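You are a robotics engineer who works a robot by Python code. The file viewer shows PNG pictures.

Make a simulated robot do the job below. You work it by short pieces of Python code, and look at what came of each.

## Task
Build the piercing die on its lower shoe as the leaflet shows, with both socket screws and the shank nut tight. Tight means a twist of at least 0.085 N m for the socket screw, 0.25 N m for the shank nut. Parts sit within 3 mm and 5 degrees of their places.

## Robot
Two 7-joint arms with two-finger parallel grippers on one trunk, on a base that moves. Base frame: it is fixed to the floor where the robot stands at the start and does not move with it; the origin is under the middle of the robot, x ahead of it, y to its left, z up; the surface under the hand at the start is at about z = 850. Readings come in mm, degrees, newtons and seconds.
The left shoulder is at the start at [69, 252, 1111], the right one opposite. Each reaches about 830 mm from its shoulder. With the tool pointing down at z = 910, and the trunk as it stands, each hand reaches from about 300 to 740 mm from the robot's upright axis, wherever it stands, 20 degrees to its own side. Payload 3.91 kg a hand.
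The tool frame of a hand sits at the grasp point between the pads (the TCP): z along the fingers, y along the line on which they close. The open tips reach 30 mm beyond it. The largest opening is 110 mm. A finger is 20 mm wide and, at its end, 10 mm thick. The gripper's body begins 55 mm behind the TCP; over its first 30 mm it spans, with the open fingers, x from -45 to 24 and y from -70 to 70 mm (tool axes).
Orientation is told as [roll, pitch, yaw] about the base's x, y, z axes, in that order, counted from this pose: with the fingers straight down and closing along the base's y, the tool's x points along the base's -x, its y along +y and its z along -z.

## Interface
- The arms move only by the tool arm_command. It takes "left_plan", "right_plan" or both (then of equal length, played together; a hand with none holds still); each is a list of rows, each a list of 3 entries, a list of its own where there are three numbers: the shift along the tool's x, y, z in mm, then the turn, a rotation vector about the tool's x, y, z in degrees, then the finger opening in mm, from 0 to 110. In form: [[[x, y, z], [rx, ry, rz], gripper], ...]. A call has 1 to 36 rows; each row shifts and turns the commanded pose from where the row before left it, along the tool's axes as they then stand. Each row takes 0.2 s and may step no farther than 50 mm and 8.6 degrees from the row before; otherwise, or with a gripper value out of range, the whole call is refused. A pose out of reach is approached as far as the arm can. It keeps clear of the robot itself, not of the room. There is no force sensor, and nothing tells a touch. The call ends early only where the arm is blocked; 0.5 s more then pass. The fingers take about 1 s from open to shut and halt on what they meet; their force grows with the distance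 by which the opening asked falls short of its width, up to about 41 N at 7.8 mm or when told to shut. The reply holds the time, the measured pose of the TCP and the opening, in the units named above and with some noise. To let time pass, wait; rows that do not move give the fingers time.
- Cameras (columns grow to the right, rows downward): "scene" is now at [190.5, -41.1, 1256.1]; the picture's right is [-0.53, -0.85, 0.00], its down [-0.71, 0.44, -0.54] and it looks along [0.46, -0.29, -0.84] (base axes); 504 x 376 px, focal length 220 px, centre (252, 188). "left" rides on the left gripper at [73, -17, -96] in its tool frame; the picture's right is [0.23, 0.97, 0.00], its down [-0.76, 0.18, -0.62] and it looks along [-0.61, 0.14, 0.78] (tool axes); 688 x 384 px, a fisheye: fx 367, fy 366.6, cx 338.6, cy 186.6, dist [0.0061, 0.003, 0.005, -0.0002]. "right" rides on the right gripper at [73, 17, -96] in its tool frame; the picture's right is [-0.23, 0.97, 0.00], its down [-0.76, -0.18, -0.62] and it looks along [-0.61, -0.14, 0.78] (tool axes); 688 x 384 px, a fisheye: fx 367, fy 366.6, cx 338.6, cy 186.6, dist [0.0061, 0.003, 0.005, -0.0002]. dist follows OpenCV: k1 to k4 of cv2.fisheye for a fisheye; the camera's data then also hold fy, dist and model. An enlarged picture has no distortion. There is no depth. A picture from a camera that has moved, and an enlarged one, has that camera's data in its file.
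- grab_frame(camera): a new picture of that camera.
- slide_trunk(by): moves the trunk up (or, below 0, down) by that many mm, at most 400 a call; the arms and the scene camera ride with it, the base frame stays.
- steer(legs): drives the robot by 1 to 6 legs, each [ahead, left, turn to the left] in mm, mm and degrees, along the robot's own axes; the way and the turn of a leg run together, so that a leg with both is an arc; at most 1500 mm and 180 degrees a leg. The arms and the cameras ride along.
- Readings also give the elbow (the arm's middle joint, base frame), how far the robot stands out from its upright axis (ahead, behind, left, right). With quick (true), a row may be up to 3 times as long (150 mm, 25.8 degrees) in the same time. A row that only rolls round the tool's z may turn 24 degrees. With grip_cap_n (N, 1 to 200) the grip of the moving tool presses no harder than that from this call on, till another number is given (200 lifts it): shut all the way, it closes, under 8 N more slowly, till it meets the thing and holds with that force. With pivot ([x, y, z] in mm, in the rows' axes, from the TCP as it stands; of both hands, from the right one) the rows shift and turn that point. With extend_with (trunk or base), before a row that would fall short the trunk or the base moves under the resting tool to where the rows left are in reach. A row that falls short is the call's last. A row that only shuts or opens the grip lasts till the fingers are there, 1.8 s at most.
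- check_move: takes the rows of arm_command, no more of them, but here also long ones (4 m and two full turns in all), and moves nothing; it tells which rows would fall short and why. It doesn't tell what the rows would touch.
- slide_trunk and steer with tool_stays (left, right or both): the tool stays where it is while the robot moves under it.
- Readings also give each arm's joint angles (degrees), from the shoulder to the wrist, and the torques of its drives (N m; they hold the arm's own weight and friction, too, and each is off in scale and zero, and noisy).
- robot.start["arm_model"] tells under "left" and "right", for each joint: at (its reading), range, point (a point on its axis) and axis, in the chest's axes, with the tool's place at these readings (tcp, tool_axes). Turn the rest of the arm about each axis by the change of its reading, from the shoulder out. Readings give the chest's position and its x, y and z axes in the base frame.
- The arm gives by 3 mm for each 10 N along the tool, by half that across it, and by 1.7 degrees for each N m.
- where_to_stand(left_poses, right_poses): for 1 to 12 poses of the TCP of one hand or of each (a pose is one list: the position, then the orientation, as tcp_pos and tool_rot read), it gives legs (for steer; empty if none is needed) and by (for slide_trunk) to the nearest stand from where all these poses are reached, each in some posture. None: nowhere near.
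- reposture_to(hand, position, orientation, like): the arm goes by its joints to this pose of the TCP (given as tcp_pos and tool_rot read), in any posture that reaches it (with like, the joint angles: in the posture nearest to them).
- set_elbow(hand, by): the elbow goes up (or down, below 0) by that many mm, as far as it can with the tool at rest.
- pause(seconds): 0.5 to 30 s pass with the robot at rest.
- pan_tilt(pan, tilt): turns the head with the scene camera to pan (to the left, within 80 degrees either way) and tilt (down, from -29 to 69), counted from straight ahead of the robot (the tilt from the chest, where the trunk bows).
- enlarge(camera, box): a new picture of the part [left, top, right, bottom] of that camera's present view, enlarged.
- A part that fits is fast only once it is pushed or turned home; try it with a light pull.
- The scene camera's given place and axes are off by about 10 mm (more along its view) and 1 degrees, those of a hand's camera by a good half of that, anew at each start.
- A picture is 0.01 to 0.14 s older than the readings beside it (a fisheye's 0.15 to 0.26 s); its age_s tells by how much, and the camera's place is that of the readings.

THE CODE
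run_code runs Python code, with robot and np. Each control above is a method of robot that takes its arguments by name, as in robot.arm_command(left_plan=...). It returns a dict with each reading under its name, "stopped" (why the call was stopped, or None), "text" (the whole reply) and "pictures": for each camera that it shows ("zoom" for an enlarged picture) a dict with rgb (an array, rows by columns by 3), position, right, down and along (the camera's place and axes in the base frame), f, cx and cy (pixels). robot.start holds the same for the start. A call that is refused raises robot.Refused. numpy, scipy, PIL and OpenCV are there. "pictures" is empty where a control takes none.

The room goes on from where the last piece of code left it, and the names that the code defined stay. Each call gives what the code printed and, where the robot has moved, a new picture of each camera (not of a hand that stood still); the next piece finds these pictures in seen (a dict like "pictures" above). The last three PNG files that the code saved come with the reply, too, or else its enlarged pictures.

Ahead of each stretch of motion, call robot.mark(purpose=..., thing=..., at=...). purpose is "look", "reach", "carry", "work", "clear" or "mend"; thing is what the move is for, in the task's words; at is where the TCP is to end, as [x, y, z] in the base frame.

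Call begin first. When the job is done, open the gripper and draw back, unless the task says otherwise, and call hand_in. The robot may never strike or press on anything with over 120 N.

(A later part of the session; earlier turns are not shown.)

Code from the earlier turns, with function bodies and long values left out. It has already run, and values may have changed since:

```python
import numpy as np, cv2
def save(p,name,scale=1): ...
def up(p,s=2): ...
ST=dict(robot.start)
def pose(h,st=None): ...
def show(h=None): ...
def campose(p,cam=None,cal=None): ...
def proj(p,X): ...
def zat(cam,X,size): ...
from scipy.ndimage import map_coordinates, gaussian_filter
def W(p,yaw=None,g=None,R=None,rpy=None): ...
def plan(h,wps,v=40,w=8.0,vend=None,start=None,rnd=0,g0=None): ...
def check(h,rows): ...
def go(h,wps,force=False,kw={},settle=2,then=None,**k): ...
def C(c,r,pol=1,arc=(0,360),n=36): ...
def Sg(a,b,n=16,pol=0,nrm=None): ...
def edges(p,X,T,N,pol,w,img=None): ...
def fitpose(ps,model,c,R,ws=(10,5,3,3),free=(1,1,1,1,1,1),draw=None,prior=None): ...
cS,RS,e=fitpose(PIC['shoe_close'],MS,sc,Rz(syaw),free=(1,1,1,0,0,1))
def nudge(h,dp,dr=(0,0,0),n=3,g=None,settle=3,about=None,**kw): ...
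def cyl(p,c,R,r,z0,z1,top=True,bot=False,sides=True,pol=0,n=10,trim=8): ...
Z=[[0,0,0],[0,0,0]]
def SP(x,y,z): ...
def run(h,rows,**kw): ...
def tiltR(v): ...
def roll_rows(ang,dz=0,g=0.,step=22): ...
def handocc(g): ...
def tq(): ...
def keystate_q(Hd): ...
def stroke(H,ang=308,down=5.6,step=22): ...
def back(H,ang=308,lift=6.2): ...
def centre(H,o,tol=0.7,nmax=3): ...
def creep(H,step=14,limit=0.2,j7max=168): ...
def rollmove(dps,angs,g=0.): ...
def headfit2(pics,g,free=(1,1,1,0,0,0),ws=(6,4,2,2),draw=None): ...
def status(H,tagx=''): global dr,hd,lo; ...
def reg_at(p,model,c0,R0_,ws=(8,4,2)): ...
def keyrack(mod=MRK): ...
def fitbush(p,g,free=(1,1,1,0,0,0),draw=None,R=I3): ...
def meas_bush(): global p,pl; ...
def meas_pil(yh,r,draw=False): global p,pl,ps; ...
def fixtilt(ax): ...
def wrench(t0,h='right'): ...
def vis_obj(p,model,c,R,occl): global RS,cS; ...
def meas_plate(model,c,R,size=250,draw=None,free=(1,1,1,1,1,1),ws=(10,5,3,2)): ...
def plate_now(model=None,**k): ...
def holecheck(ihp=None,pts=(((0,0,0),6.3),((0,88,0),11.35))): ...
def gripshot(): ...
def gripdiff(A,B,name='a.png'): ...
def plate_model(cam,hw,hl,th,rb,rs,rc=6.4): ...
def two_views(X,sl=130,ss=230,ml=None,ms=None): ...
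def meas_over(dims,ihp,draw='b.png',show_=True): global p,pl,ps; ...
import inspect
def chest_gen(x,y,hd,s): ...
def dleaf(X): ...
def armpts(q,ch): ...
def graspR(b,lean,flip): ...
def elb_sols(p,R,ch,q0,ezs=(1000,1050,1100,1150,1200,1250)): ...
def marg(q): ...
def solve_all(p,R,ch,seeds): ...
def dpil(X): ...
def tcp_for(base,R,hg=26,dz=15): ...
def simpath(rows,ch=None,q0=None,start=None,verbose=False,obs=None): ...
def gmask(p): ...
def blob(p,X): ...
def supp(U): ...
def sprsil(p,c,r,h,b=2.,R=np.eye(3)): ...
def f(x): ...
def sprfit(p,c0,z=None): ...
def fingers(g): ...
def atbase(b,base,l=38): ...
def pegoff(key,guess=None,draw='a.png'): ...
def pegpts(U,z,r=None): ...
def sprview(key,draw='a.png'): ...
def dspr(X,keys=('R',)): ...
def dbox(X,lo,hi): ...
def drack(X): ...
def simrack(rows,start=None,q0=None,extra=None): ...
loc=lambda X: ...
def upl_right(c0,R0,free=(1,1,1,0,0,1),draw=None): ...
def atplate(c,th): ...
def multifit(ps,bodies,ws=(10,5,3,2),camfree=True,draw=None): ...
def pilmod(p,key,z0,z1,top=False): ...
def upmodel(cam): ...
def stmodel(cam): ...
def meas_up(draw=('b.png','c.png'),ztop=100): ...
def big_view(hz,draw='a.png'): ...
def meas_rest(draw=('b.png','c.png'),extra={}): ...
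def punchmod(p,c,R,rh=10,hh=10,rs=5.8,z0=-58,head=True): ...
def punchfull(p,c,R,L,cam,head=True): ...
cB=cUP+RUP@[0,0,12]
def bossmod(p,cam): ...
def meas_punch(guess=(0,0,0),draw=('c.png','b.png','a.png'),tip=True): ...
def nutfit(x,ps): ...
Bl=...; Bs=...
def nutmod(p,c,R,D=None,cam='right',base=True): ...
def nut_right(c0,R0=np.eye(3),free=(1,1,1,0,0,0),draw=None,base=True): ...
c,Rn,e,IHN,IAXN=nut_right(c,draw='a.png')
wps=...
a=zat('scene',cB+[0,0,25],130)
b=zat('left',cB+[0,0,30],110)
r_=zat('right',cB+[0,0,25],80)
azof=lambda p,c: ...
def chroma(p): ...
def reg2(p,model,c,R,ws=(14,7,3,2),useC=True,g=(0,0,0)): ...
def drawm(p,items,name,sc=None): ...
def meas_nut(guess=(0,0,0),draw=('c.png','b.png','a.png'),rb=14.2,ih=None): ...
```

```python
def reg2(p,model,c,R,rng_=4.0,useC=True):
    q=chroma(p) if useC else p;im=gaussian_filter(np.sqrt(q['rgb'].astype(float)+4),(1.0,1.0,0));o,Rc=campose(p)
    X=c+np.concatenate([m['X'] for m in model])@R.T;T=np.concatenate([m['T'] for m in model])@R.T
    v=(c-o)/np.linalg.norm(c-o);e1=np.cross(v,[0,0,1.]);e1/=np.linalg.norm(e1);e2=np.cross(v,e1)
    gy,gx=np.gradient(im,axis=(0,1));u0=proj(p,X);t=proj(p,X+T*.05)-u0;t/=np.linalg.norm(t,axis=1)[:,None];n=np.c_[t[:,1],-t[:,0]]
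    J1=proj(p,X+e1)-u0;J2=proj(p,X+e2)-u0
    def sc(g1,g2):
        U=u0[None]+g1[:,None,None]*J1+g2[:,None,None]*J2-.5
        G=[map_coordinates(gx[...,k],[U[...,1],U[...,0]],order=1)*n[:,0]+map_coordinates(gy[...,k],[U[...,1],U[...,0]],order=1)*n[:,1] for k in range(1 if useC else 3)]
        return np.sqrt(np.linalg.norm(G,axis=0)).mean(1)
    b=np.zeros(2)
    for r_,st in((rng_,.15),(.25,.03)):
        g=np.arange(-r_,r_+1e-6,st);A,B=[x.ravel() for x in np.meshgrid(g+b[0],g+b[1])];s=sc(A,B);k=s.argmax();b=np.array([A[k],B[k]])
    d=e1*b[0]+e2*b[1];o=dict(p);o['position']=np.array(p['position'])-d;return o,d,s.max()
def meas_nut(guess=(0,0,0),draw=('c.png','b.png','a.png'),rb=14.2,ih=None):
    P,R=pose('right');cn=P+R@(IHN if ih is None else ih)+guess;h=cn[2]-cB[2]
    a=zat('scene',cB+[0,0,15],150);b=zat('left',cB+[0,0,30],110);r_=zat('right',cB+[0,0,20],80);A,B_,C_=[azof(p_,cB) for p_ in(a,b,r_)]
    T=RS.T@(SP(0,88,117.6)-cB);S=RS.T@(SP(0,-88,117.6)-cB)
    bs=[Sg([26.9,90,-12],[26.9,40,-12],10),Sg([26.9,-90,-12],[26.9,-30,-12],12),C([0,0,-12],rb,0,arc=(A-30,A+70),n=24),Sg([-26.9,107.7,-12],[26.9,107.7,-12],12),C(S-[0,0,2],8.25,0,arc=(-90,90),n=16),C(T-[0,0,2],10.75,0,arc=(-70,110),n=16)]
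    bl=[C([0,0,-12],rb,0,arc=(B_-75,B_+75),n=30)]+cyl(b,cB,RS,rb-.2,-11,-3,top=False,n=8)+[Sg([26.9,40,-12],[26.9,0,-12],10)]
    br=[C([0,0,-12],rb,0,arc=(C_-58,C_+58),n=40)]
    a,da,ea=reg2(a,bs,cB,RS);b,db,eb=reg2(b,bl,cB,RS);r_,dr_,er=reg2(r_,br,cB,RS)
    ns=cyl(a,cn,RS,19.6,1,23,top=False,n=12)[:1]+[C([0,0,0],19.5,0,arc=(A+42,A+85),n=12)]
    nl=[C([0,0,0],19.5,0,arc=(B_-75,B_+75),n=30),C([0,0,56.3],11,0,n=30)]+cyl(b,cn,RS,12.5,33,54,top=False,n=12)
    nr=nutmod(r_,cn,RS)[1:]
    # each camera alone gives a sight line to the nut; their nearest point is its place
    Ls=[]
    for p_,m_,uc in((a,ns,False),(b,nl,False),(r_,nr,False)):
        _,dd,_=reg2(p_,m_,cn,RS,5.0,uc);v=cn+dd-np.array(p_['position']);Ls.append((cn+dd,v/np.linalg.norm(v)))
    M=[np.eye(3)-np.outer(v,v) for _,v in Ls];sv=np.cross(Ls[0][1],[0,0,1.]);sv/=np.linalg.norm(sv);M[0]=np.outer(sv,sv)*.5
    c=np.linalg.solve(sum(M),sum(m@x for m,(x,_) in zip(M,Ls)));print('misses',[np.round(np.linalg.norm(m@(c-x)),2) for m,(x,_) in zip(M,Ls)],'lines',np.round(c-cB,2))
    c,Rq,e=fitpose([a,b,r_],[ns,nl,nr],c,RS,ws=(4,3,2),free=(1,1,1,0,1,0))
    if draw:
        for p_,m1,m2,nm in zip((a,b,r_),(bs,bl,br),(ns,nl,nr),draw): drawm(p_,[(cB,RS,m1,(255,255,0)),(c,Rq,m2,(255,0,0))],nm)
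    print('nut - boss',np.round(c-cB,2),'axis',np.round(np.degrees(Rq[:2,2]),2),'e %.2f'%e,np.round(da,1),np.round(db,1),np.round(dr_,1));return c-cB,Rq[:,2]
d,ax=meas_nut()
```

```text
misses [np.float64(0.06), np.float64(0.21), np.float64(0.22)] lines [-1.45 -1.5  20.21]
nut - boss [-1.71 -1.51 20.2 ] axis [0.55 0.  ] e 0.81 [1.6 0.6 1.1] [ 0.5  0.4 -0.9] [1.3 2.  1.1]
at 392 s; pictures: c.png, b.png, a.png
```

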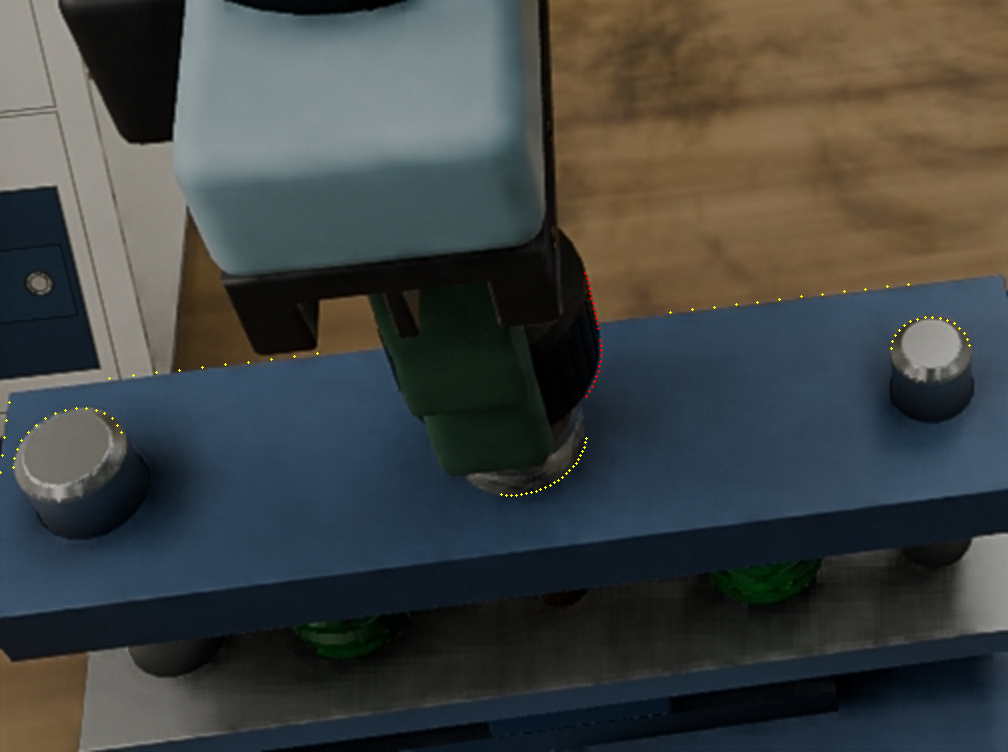

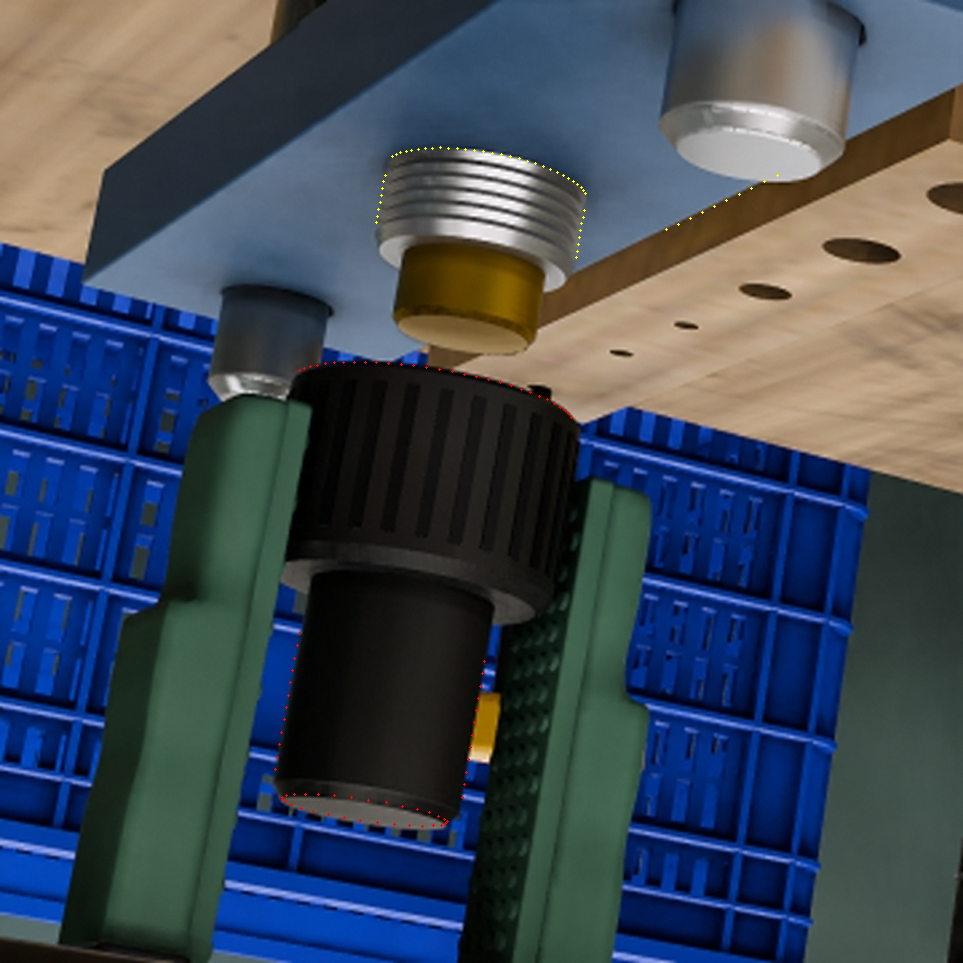

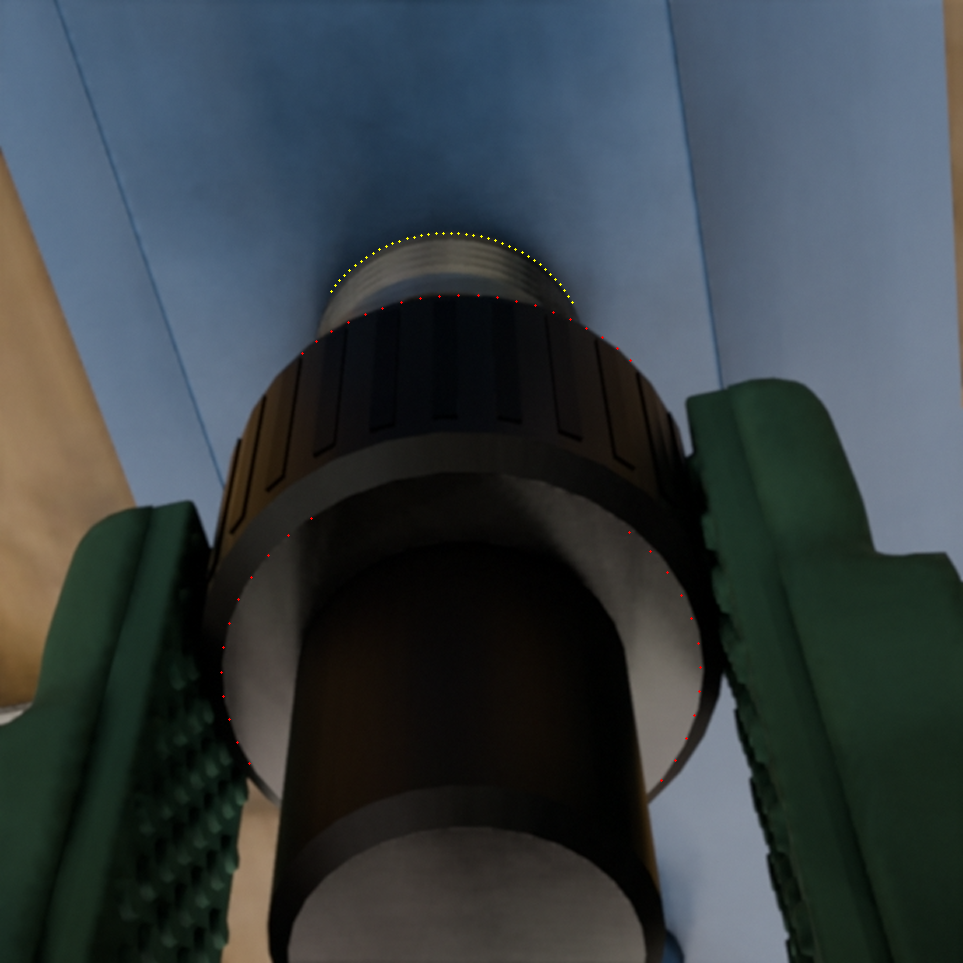

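```python
nudge('right',[1.3,1.3,-16],n=3,settle=3);show('right');t1=tq().copy()
d,ax=meas_nut(guess=(-0.5,-1.5,0))
```

```text
right [378.3, 28.1, 1039.0] [-0.3, 0.0, 85.0] g 39.0 q [108.7, 22.7, -95.0, 112.9, -87.7, 85.4, -163.7] tq [18.03, 0.48, 8.22, 0.04, 0.11, -0.01, 0.02]
t 393.1 base [0.7, -4.5, 11.2] chest [9.5, 1.2, 1236.6] [ 0.95  0.19 -0.25] stopped None
misses [np.float64(0.08), np.float64(0.29), np.float64(0.29)] lines [ 0.31 -0.21  4.87]
nut - boss [ 0.61 -0.31  4.94] axis [-0.02  0.  ] e 0.46 [1.5 0.6 1. ] [ 0.5  0.4 -1. ] [1.  2.4 1.4]
at 393 s; pictures: scene, right, c.png, b.png, a.png
```

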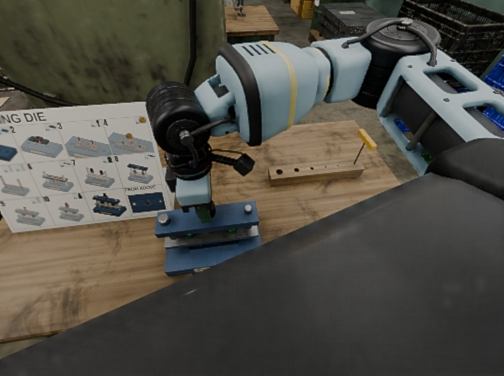

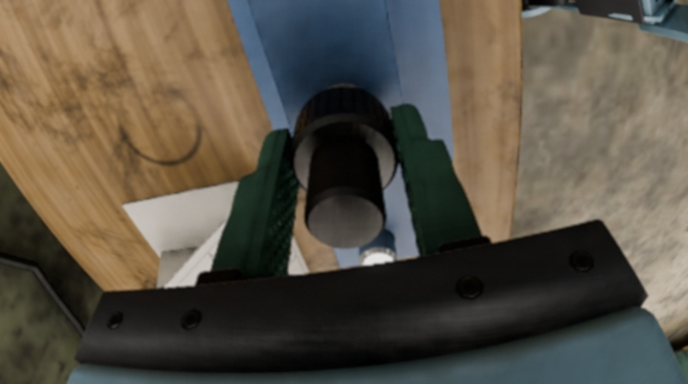

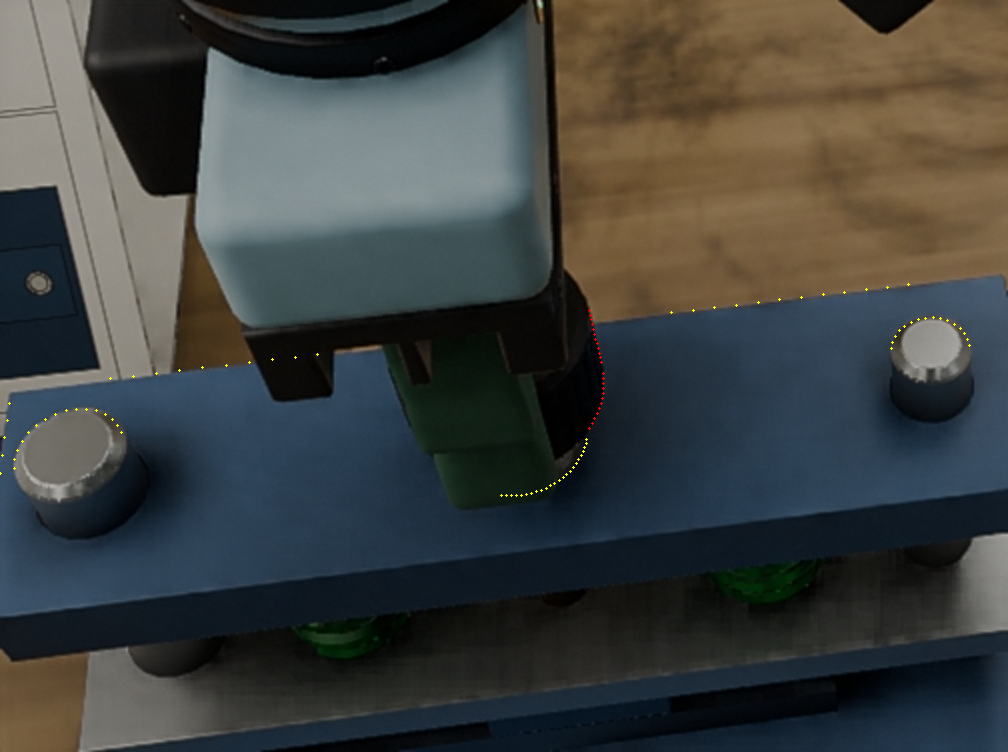

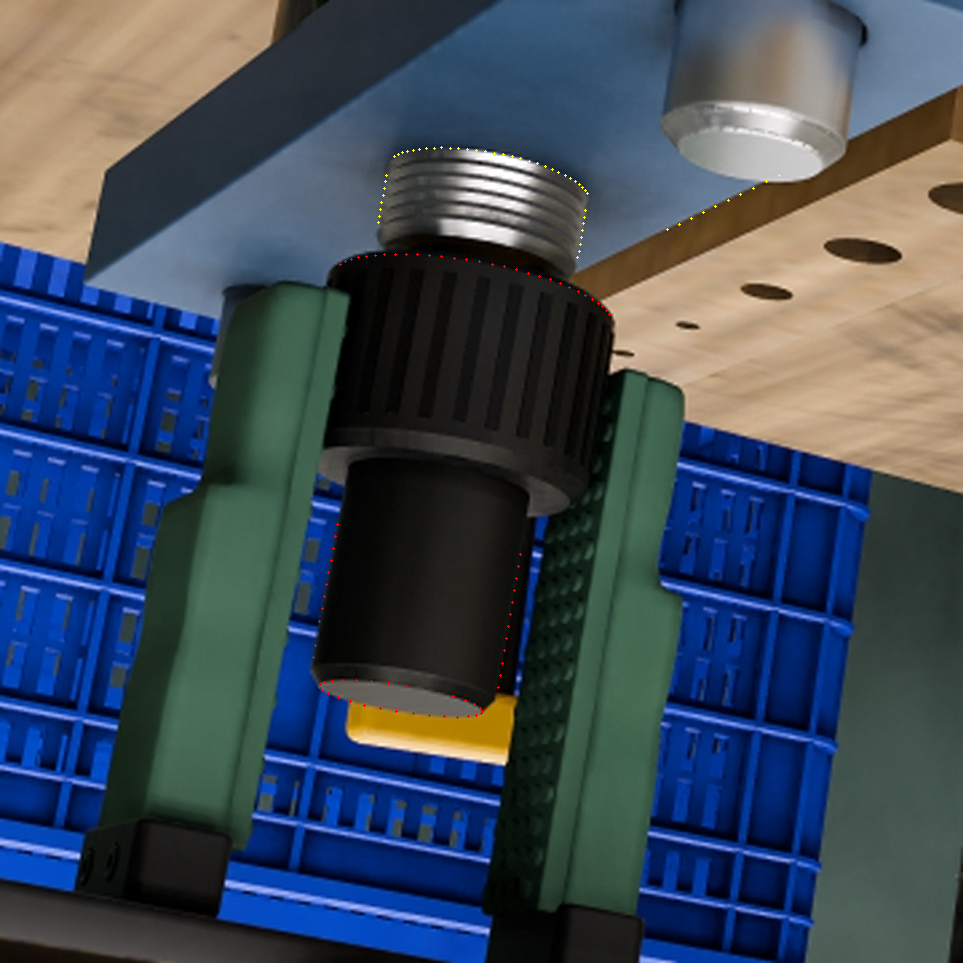

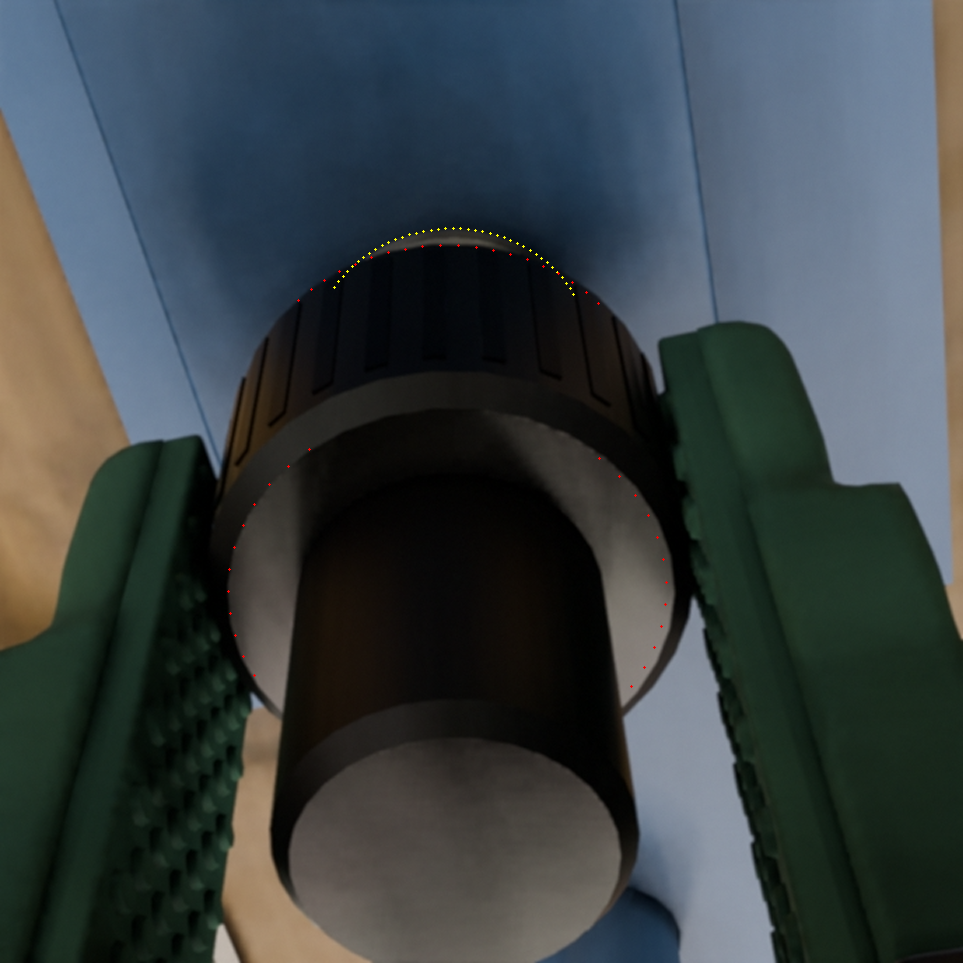

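```python
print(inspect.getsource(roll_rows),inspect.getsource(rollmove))
ok=nudge('right',[-0.15,0.1,-4.5],n=2,settle=1);w=wrench(t1);print(ok,pose('right')[0],np.round(w,1))
for dz in(-1.5,-1.5,-1.5,-1.5,-1.5):
    if w[2]>3.5 or not ok: break
    ok=nudge('right',[0,0,dz],n=1,settle=1);w=wrench(t1);print(ok,pose('right')[0],np.round(w,1))
def nut_h(draw='b.png',h0=None):
    """height of the nut's lower rim over the plate, from the left camera"""
    b=zat('left',cB+[0,0,15],110);B_=azof(b,cB);T=RS.T@(SP(0,88,117.6)-cB)
    bl=[Sg([-26.9,107.7,-12],[-26.9,55,-12],10),Sg([-26.9,107.7,-12],[26.9,107.7,-12],10),Sg([-26.9,10,-30.5],[-26.9,90,-30.5],10),C(T,8.75,0,n=24),C(T*[1,1,0]-[0,0,12],11.4,0,arc=(20,160),n=16)]
    b,db,_=reg2(b,bl,cB,RS,4.0,False)
    P,R=pose('right');best=None;im=gaussian_filter(np.sqrt(b['rgb'].astype(float)+4),(1,1,0))
    nl=[C([0,0,0],19.5,0,arc=(B_-40,B_+40),n=24),C([0,0,56.3],11,0,n=30)]
    h0=(P+R@IHN-cB)[2] if h0 is None else h0;c0=cB+[0,0,h0]
    _,dd,_=reg2(b,nl,c0,RS,4.0,False);v=c0+dd-np.array(b['position']);s=-(dd[:2]@v[:2])/(v[:2]@v[:2]);c=c0+dd+v*s
    if draw: drawm(b,[(cB,RS,bl,(255,255,0)),(c,RS,nl,(255,0,0))],draw)
    print('nut rim over plate %.2f  side %.2f'%(c[2]-cB[2]+12,(c-cB)[0]));return c[2]-cB[2]+12
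run('right',[Z+[0.]]);nut_h()
```

```text
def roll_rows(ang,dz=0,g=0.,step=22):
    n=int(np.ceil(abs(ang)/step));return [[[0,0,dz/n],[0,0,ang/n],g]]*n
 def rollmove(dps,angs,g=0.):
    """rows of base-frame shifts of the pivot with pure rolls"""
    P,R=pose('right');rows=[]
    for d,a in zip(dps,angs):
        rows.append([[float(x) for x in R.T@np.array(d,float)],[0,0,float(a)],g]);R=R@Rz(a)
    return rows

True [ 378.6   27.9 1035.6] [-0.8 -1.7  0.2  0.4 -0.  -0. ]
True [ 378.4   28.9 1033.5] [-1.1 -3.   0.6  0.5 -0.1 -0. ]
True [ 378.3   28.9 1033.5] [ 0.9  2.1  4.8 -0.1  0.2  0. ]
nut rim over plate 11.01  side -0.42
at 395 s; pictures: scene, right, b.png
```

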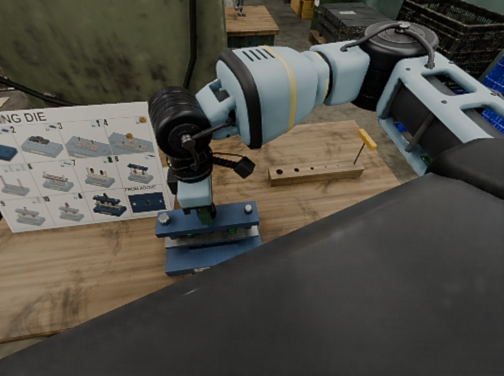

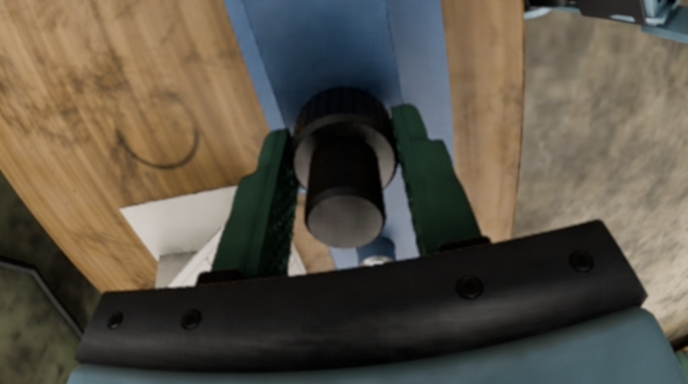

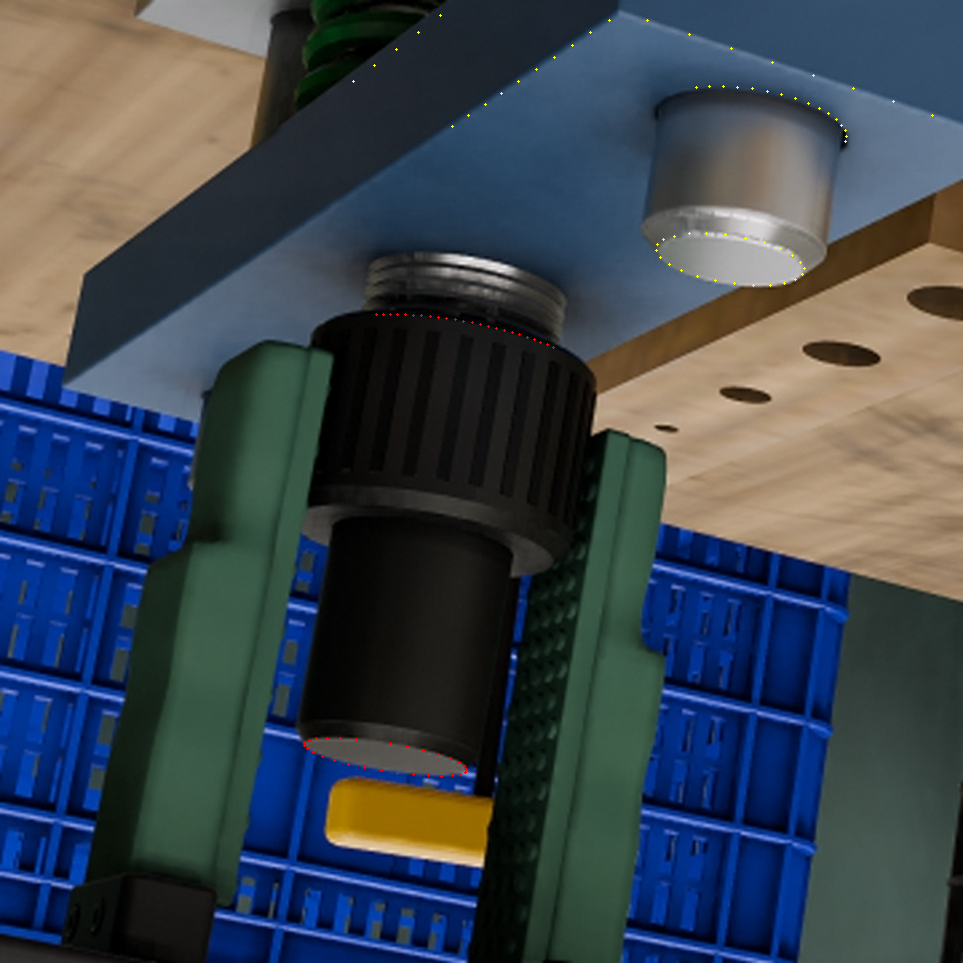

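```python
robot.mark(purpose="work",thing="shank nut",at=[378,28,1024])
TURN=0
def stroke(ang,pitch=2.0,step=22,g=0.,settle=2):
    global TURN
    ok=run('right',roll_rows(ang,pitch*ang/360.,g,step)+[Z+[g]]*settle);TURN+=ang
    print('ok',ok,'turn %.0f'%TURN,'j7 %.1f'%ST['right_joint angles'][6],'tq7 %.2f'%tq()[6],'g',ST['right_grip_width'],pose('right')[0],np.round(wrench(t1)[:3],1));return ok
ok=stroke(110,step=16,settle=0)
if ok and abs(tq()[6])<0.15: ok=stroke(218)
h1=nut_h();print(ST["right joints allow a turn about the tool's z of"])
```

```text
ok True turn 110 j7 -54.3 tq7 0.06 g 39.0 [ 377.9   28.3 1033.8] [ 0.7 -1.4  3.1]
ok True turn 328 j7 163.9 tq7 -0.04 g 39.0 [ 377.5   27.5 1032.3] [-1.1 -1.7  3.2]
nut rim over plate 9.12  side -0.50
[10.0, -330.0]
at 400 s; pictures: scene, right, b.png
```

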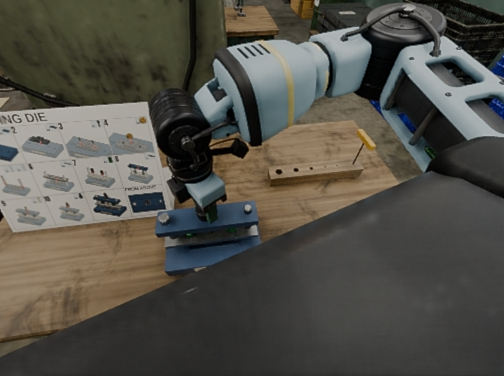

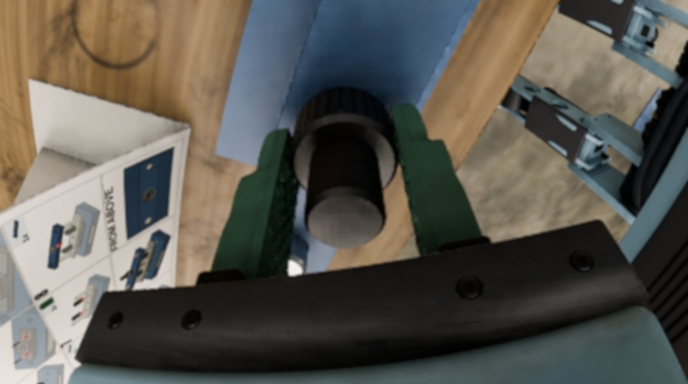

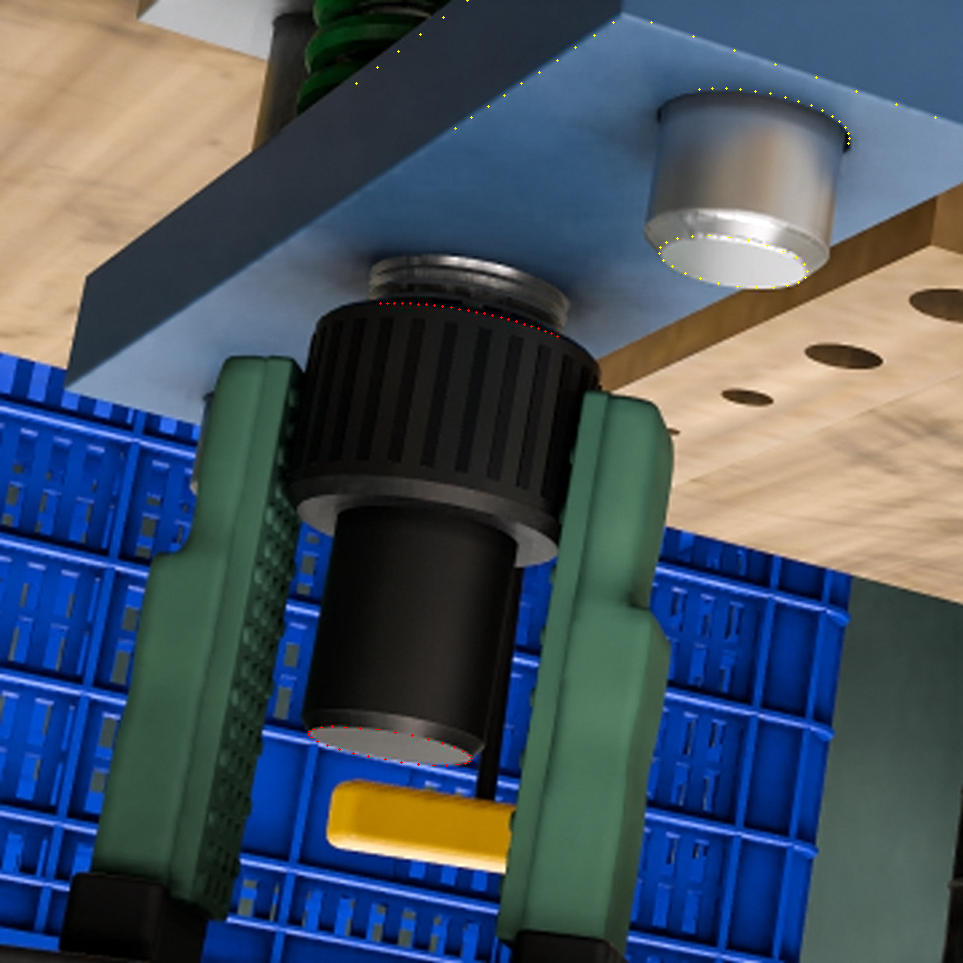

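```python
def regrip(cap,dz=0.):
    ang=-165.5-ST['right_joint angles'][6]
    ok=run('right',[Z+[50.]]+roll_rows(ang,dz,50.,23.8)+[Z+[0.]],grip_cap_n=cap);print(' regrip',ok,'j7 %.1f'%ST['right_joint angles'][6],'g',ST['right_grip_width'],pose('right')[0],'tq7 %.2f'%tq()[6]);return ok
HS=[11.0,h1]
for i in range(2):
    if not regrip(10,-0.8 if i==0 else 0) or ST['right_grip_width']>41: break
    ok=stroke(330,settle=1);HS.append(nut_h(h0=HS[-1]-12-1.8))
    if not ok or HS[-2]-HS[-1]<1.3 or abs(tq()[6])>0.15: break
print(np.round(HS,2))
```

```text
regrip True j7 -165.7 g 39.3 [ 377.5   27.7 1032.4] tq7 0.02
ok True turn 658 j7 164.7 tq7 0.08 g 39.1 [ 379.1   28.  1029.7] [-1.2 -4.7  3.9]
nut rim over plate 7.38  side -0.62
 regrip True j7 -165.8 g 39.8 [ 378.6   28.3 1029.6] tq7 -0.07
ok True turn 988 j7 164.3 tq7 -0.02 g 39.8 [ 378.7   26.7 1028.7] [-1.9 -2.3  2.6]
nut rim over plate 5.60  side -0.53
[11.    9.12  7.38  5.6 ]
at 416 s; pictures: scene, b.png
```

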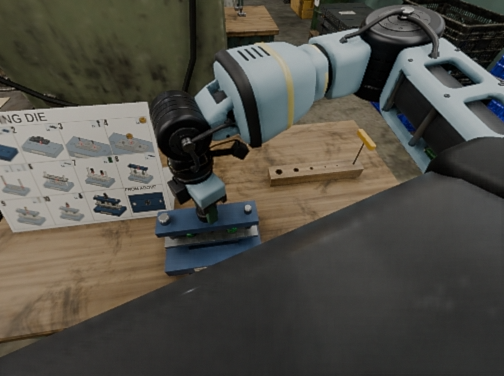

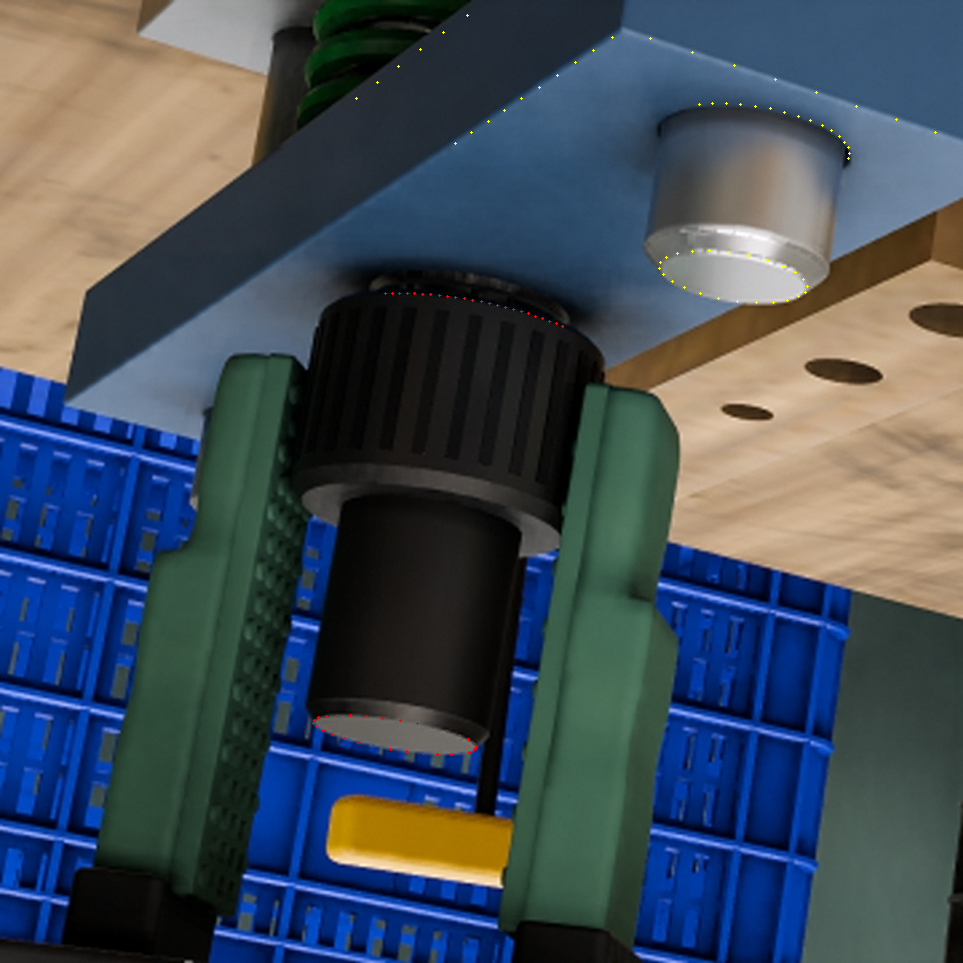

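```python
seated=False
for i in range(2):
    if not regrip(10) or ST['right_grip_width']>41: break
    for k in range(3):
        ok=stroke(110,settle=0)
        if not ok or abs(tq()[6])>0.14: seated=True;break
    HS.append(nut_h(h0=HS[-1]-12-1.5))
    if seated or HS[-2]-HS[-1]<1.3: break
print(np.round(HS,2),seated)
```

```text
regrip True j7 -165.4 g 39.8 [ 378.5   27.1 1029. ] tq7 0.01
ok True turn 1098 j7 -55.5 tq7 0.03 g 39.7 [ 378.7   27.  1028.5] [-0.2 -1.4  2.4]
ok True turn 1208 j7 54.5 tq7 0.04 g 39.7 [ 377.8   26.8 1029.1] [-3.7 -2.  -1. ]
ok True turn 1318 j7 164.6 tq7 0.05 g 39.7 [ 377.8   27.1 1028.6] [-0.1 -1.   3.1]
nut rim over plate 3.84  side -0.56
 regrip True j7 -165.8 g 39.3 [ 377.9   27.1 1028.8] tq7 0.00
ok True turn 1428 j7 -55.6 tq7 0.01 g 39.3 [ 378.5   29.1 1027.8] [ 0.2 -0.4  2.9]
ok True turn 1538 j7 54.3 tq7 0.12 g 39.9 [ 378.2   27.5 1026. ] [ 0.5 -1.5  3.4]
ok True turn 1648 j7 164.0 tq7 0.26 g 39.8 [ 378.5   27.  1025.8] [-1.  -3.   2.5]
nut rim over plate 2.96  side -1.26
[11.    9.12  7.38  5.6   3.84  2.96] True
at 434 s; pictures: scene, b.png
```

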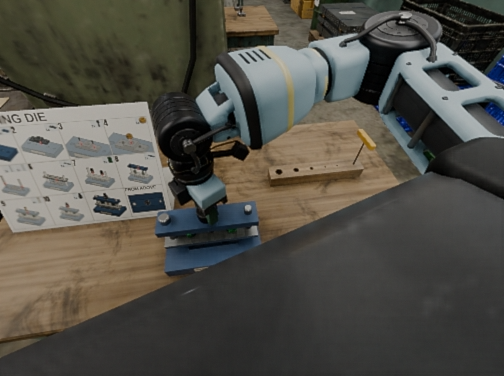

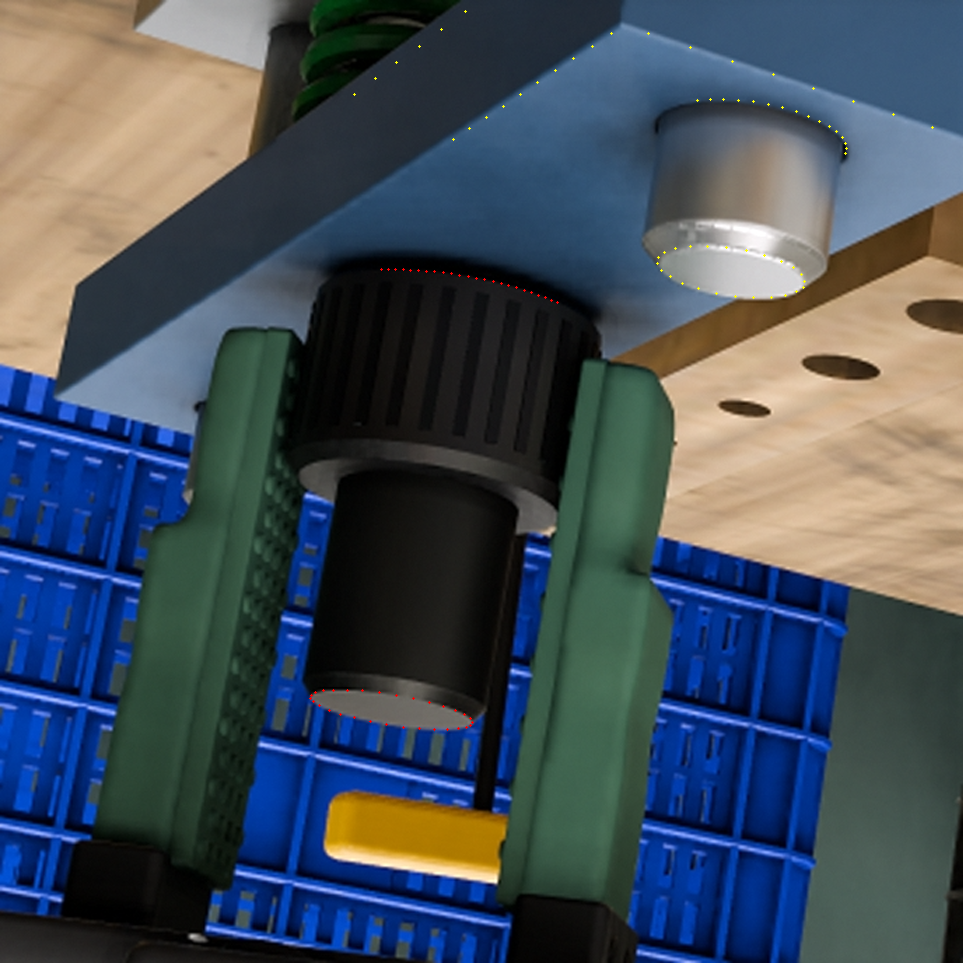

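```python
ok=run('right',[Z+[48.]]+roll_rows(-66,0,48.,22)+[Z+[0.],Z+[0.]],grip_cap_n=200);show('right')
def tq7(n=6):
    v=[tq()[6]]
    for i in range(n):
        r=robot.grab_frame(camera='left')
        if 'right_joint torques' in r: v.append(r['right_joint torques'][6])
    return np.round(v,2)
print('rest',tq7());GT0=zat('left',cB+[0,0,10],70)
for i in range(10):
    j0=ST['right_joint angles'][6];ok=run('right',[[[0,0,0],[0,0,4.],0.]]);v=tq7(3)
    print(i,ok,'j7 %.1f (+%.1f)'%(ST['right_joint angles'][6],ST['right_joint angles'][6]-j0),v,'g',ST['right_grip_width'])
    if not ok or v.mean()>0.48: break
GT1=zat('left',cB+[0,0,10],70);save(np.concatenate([GT0['rgb'],GT1['rgb']],1),'b.png')
```

```text
right [378.7, 27.1, 1027.3] [0.1, 0.2, -177.2] g 38.9 q [109.8, 22.1, -99.3, 112.5, -87.8, 81.5, 98.2] tq [16.93, -1.1, 7.39, 0.71, 0.47, -0.26, 0.01]
t 436.4 base [0.7, -4.5, 11.2] chest [7.2, -0.3, 1238.0] [ 0.95  0.19 -0.24] stopped None
rest [0.01]
0 True j7 100.8 (+2.6) [0.84] g 38.9
at 437 s; pictures: scene, right, b.png
```

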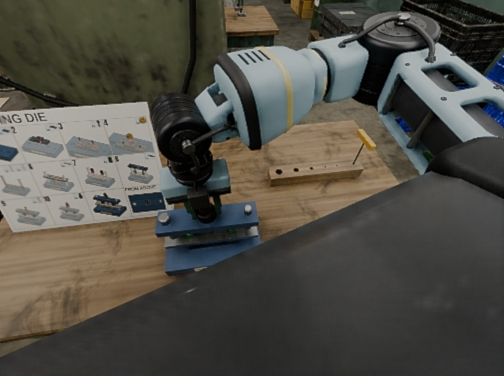

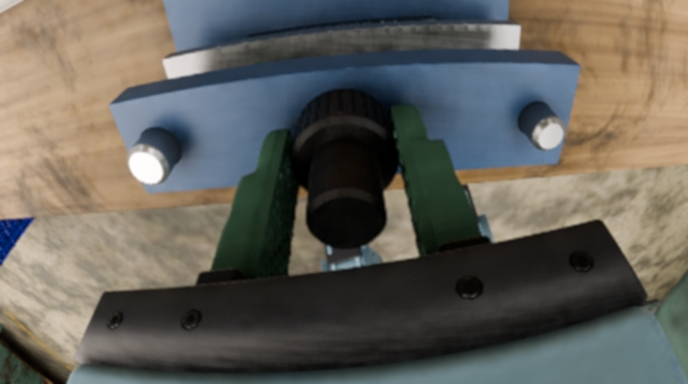

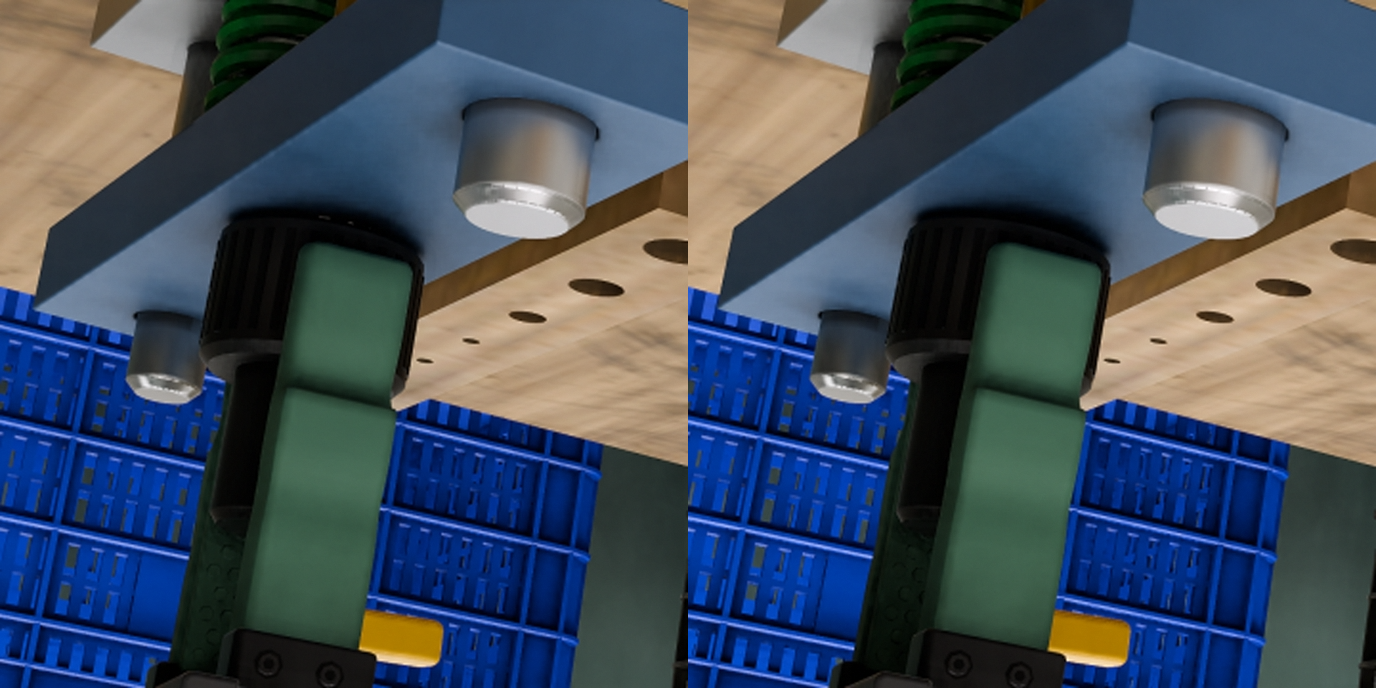

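```python
j0=ST['right_joint angles'][6];run('right',[Z+[0.]]*2);v=tq()[6];print('held: tq7 %.2f j7 moved %.1f'%(v,ST['right_joint angles'][6]-j0))
if v>0.55:
    robot.mark(purpose="clear",thing="shank nut",at=[440,-190,1130])
    run('right',[[[0,0,0],[0,0,-1.2],0.],Z+[62.],Z+[62.]]);show('right')
    P,R=pose('right');wps=[W(P+[0,0,66],R=R,g=62),W([405,-70,1125],R=R,g=70),W([450,-200,1130],R=R,g=70)]
    rows=plan('right',wps,v=28,w=8,rnd=14);simpath(rows);simrack(rows);print(check('right',rows))
    print('fingers to nut top',[round(float((P+[0,0,z]+R@[0,0,30])[2]-(cB[2]-12+3+56.3)),1) for z in(66,)])
```

```text
held: tq7 0.76 j7 moved 0.3
right [378.4, 27.0, 1027.3] [0.0, 0.2, 180.0] g 61.7 q [109.8, 22.1, -99.3, 112.5, -87.8, 81.5, 101.2] tq [17.45, -0.16, 7.29, 0.06, 0.04, -0.02, 0.05]
t 438.3 base [0.7, -4.5, 11.2] chest [6.9, -0.2, 1238.0] [ 0.95  0.19 -0.24] stopped None
rows 13 ok True leaf 186 pil 37 table 160 margin 19 q [119.  60. -93. 117. -78.  96.  69.]
arm/body/fingers/(load rack, load pillars) [259. 242. 171.] [ 0 12 12]
every row is in reach
fingers to nut top [17.9]
at 438 s; pictures: scene, right
```

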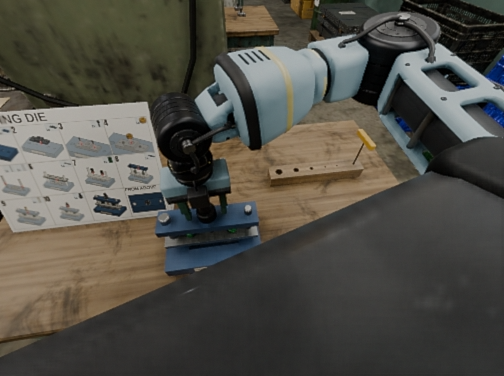

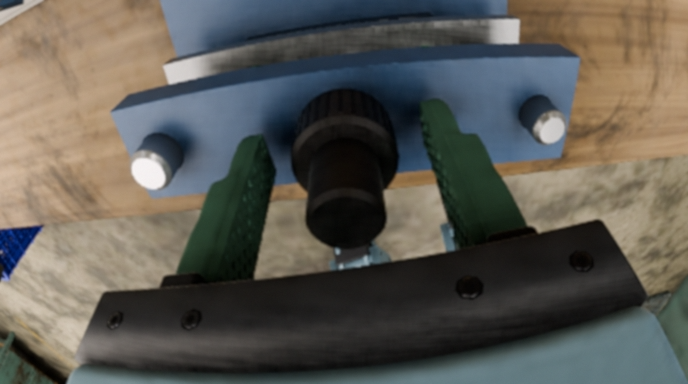

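```python
wps=[W(P+[0,0,74],R=R,g=62),W([405,-70,1128],R=R,g=70),W([450,-200,1130],R=R,g=70)]
go('right',wps,v=28,w=8,rnd=14,settle=3);show('right')
ex={'nut':lambda a,b:[cB+[0,0,-9],RS,[1,1,1,1,1,0],[[C([0,0,56.3],11,0,n=30)]+cyl(a,cB,RS,19.6,2,23,top=False,n=10)+cyl(a,cB,RS,12.5,40,54,top=False,n=8),[C([0,0,56.3],11,0,n=30)]+cyl(b,cB,RS,19.6,2,23,top=False,n=10)+cyl(b,cB,RS,12.5,33,54,top=False,n=10)]]}
o,pp=meas_rest(draw=None,extra=ex)
F1=zat('scene',SP(0,0,80),300);F2=zat('left',SP(0,20,80),260);F3=zat('scene',[560,210,930],230)
save(up(F1,2),'a.png');save(np.ascontiguousarray(F2['rgb'][::-1,::-1]),'b.png');save(up(F3,2),'c.png')
```

```text
right [450.3, -198.7, 1129.8] [0.0, 0.2, 180.1] g 69.9 q [119.2, 59.7, -92.6, 116.9, -78.5, 96.0, 69.0] tq [14.26, -3.03, 6.99, -0.89, 0.04, -0.05, 0.05]
t 441.6 base [0.7, -4.5, 11.2] chest [7.2, -0.2, 1237.5] [ 0.95  0.19 -0.24] stopped None
st [ 0.28 -0.21 36.11] [ 0.    0.   -0.17]
up [  0.25  -0.13 100.52] [ 0.05  0.1  -0.71]
nut [  0.5    0.01 103.29] [-0.08 -0.28 -0.  ]
e 0.47
at 442 s; pictures: scene, right, a.png, b.png, c.png
```

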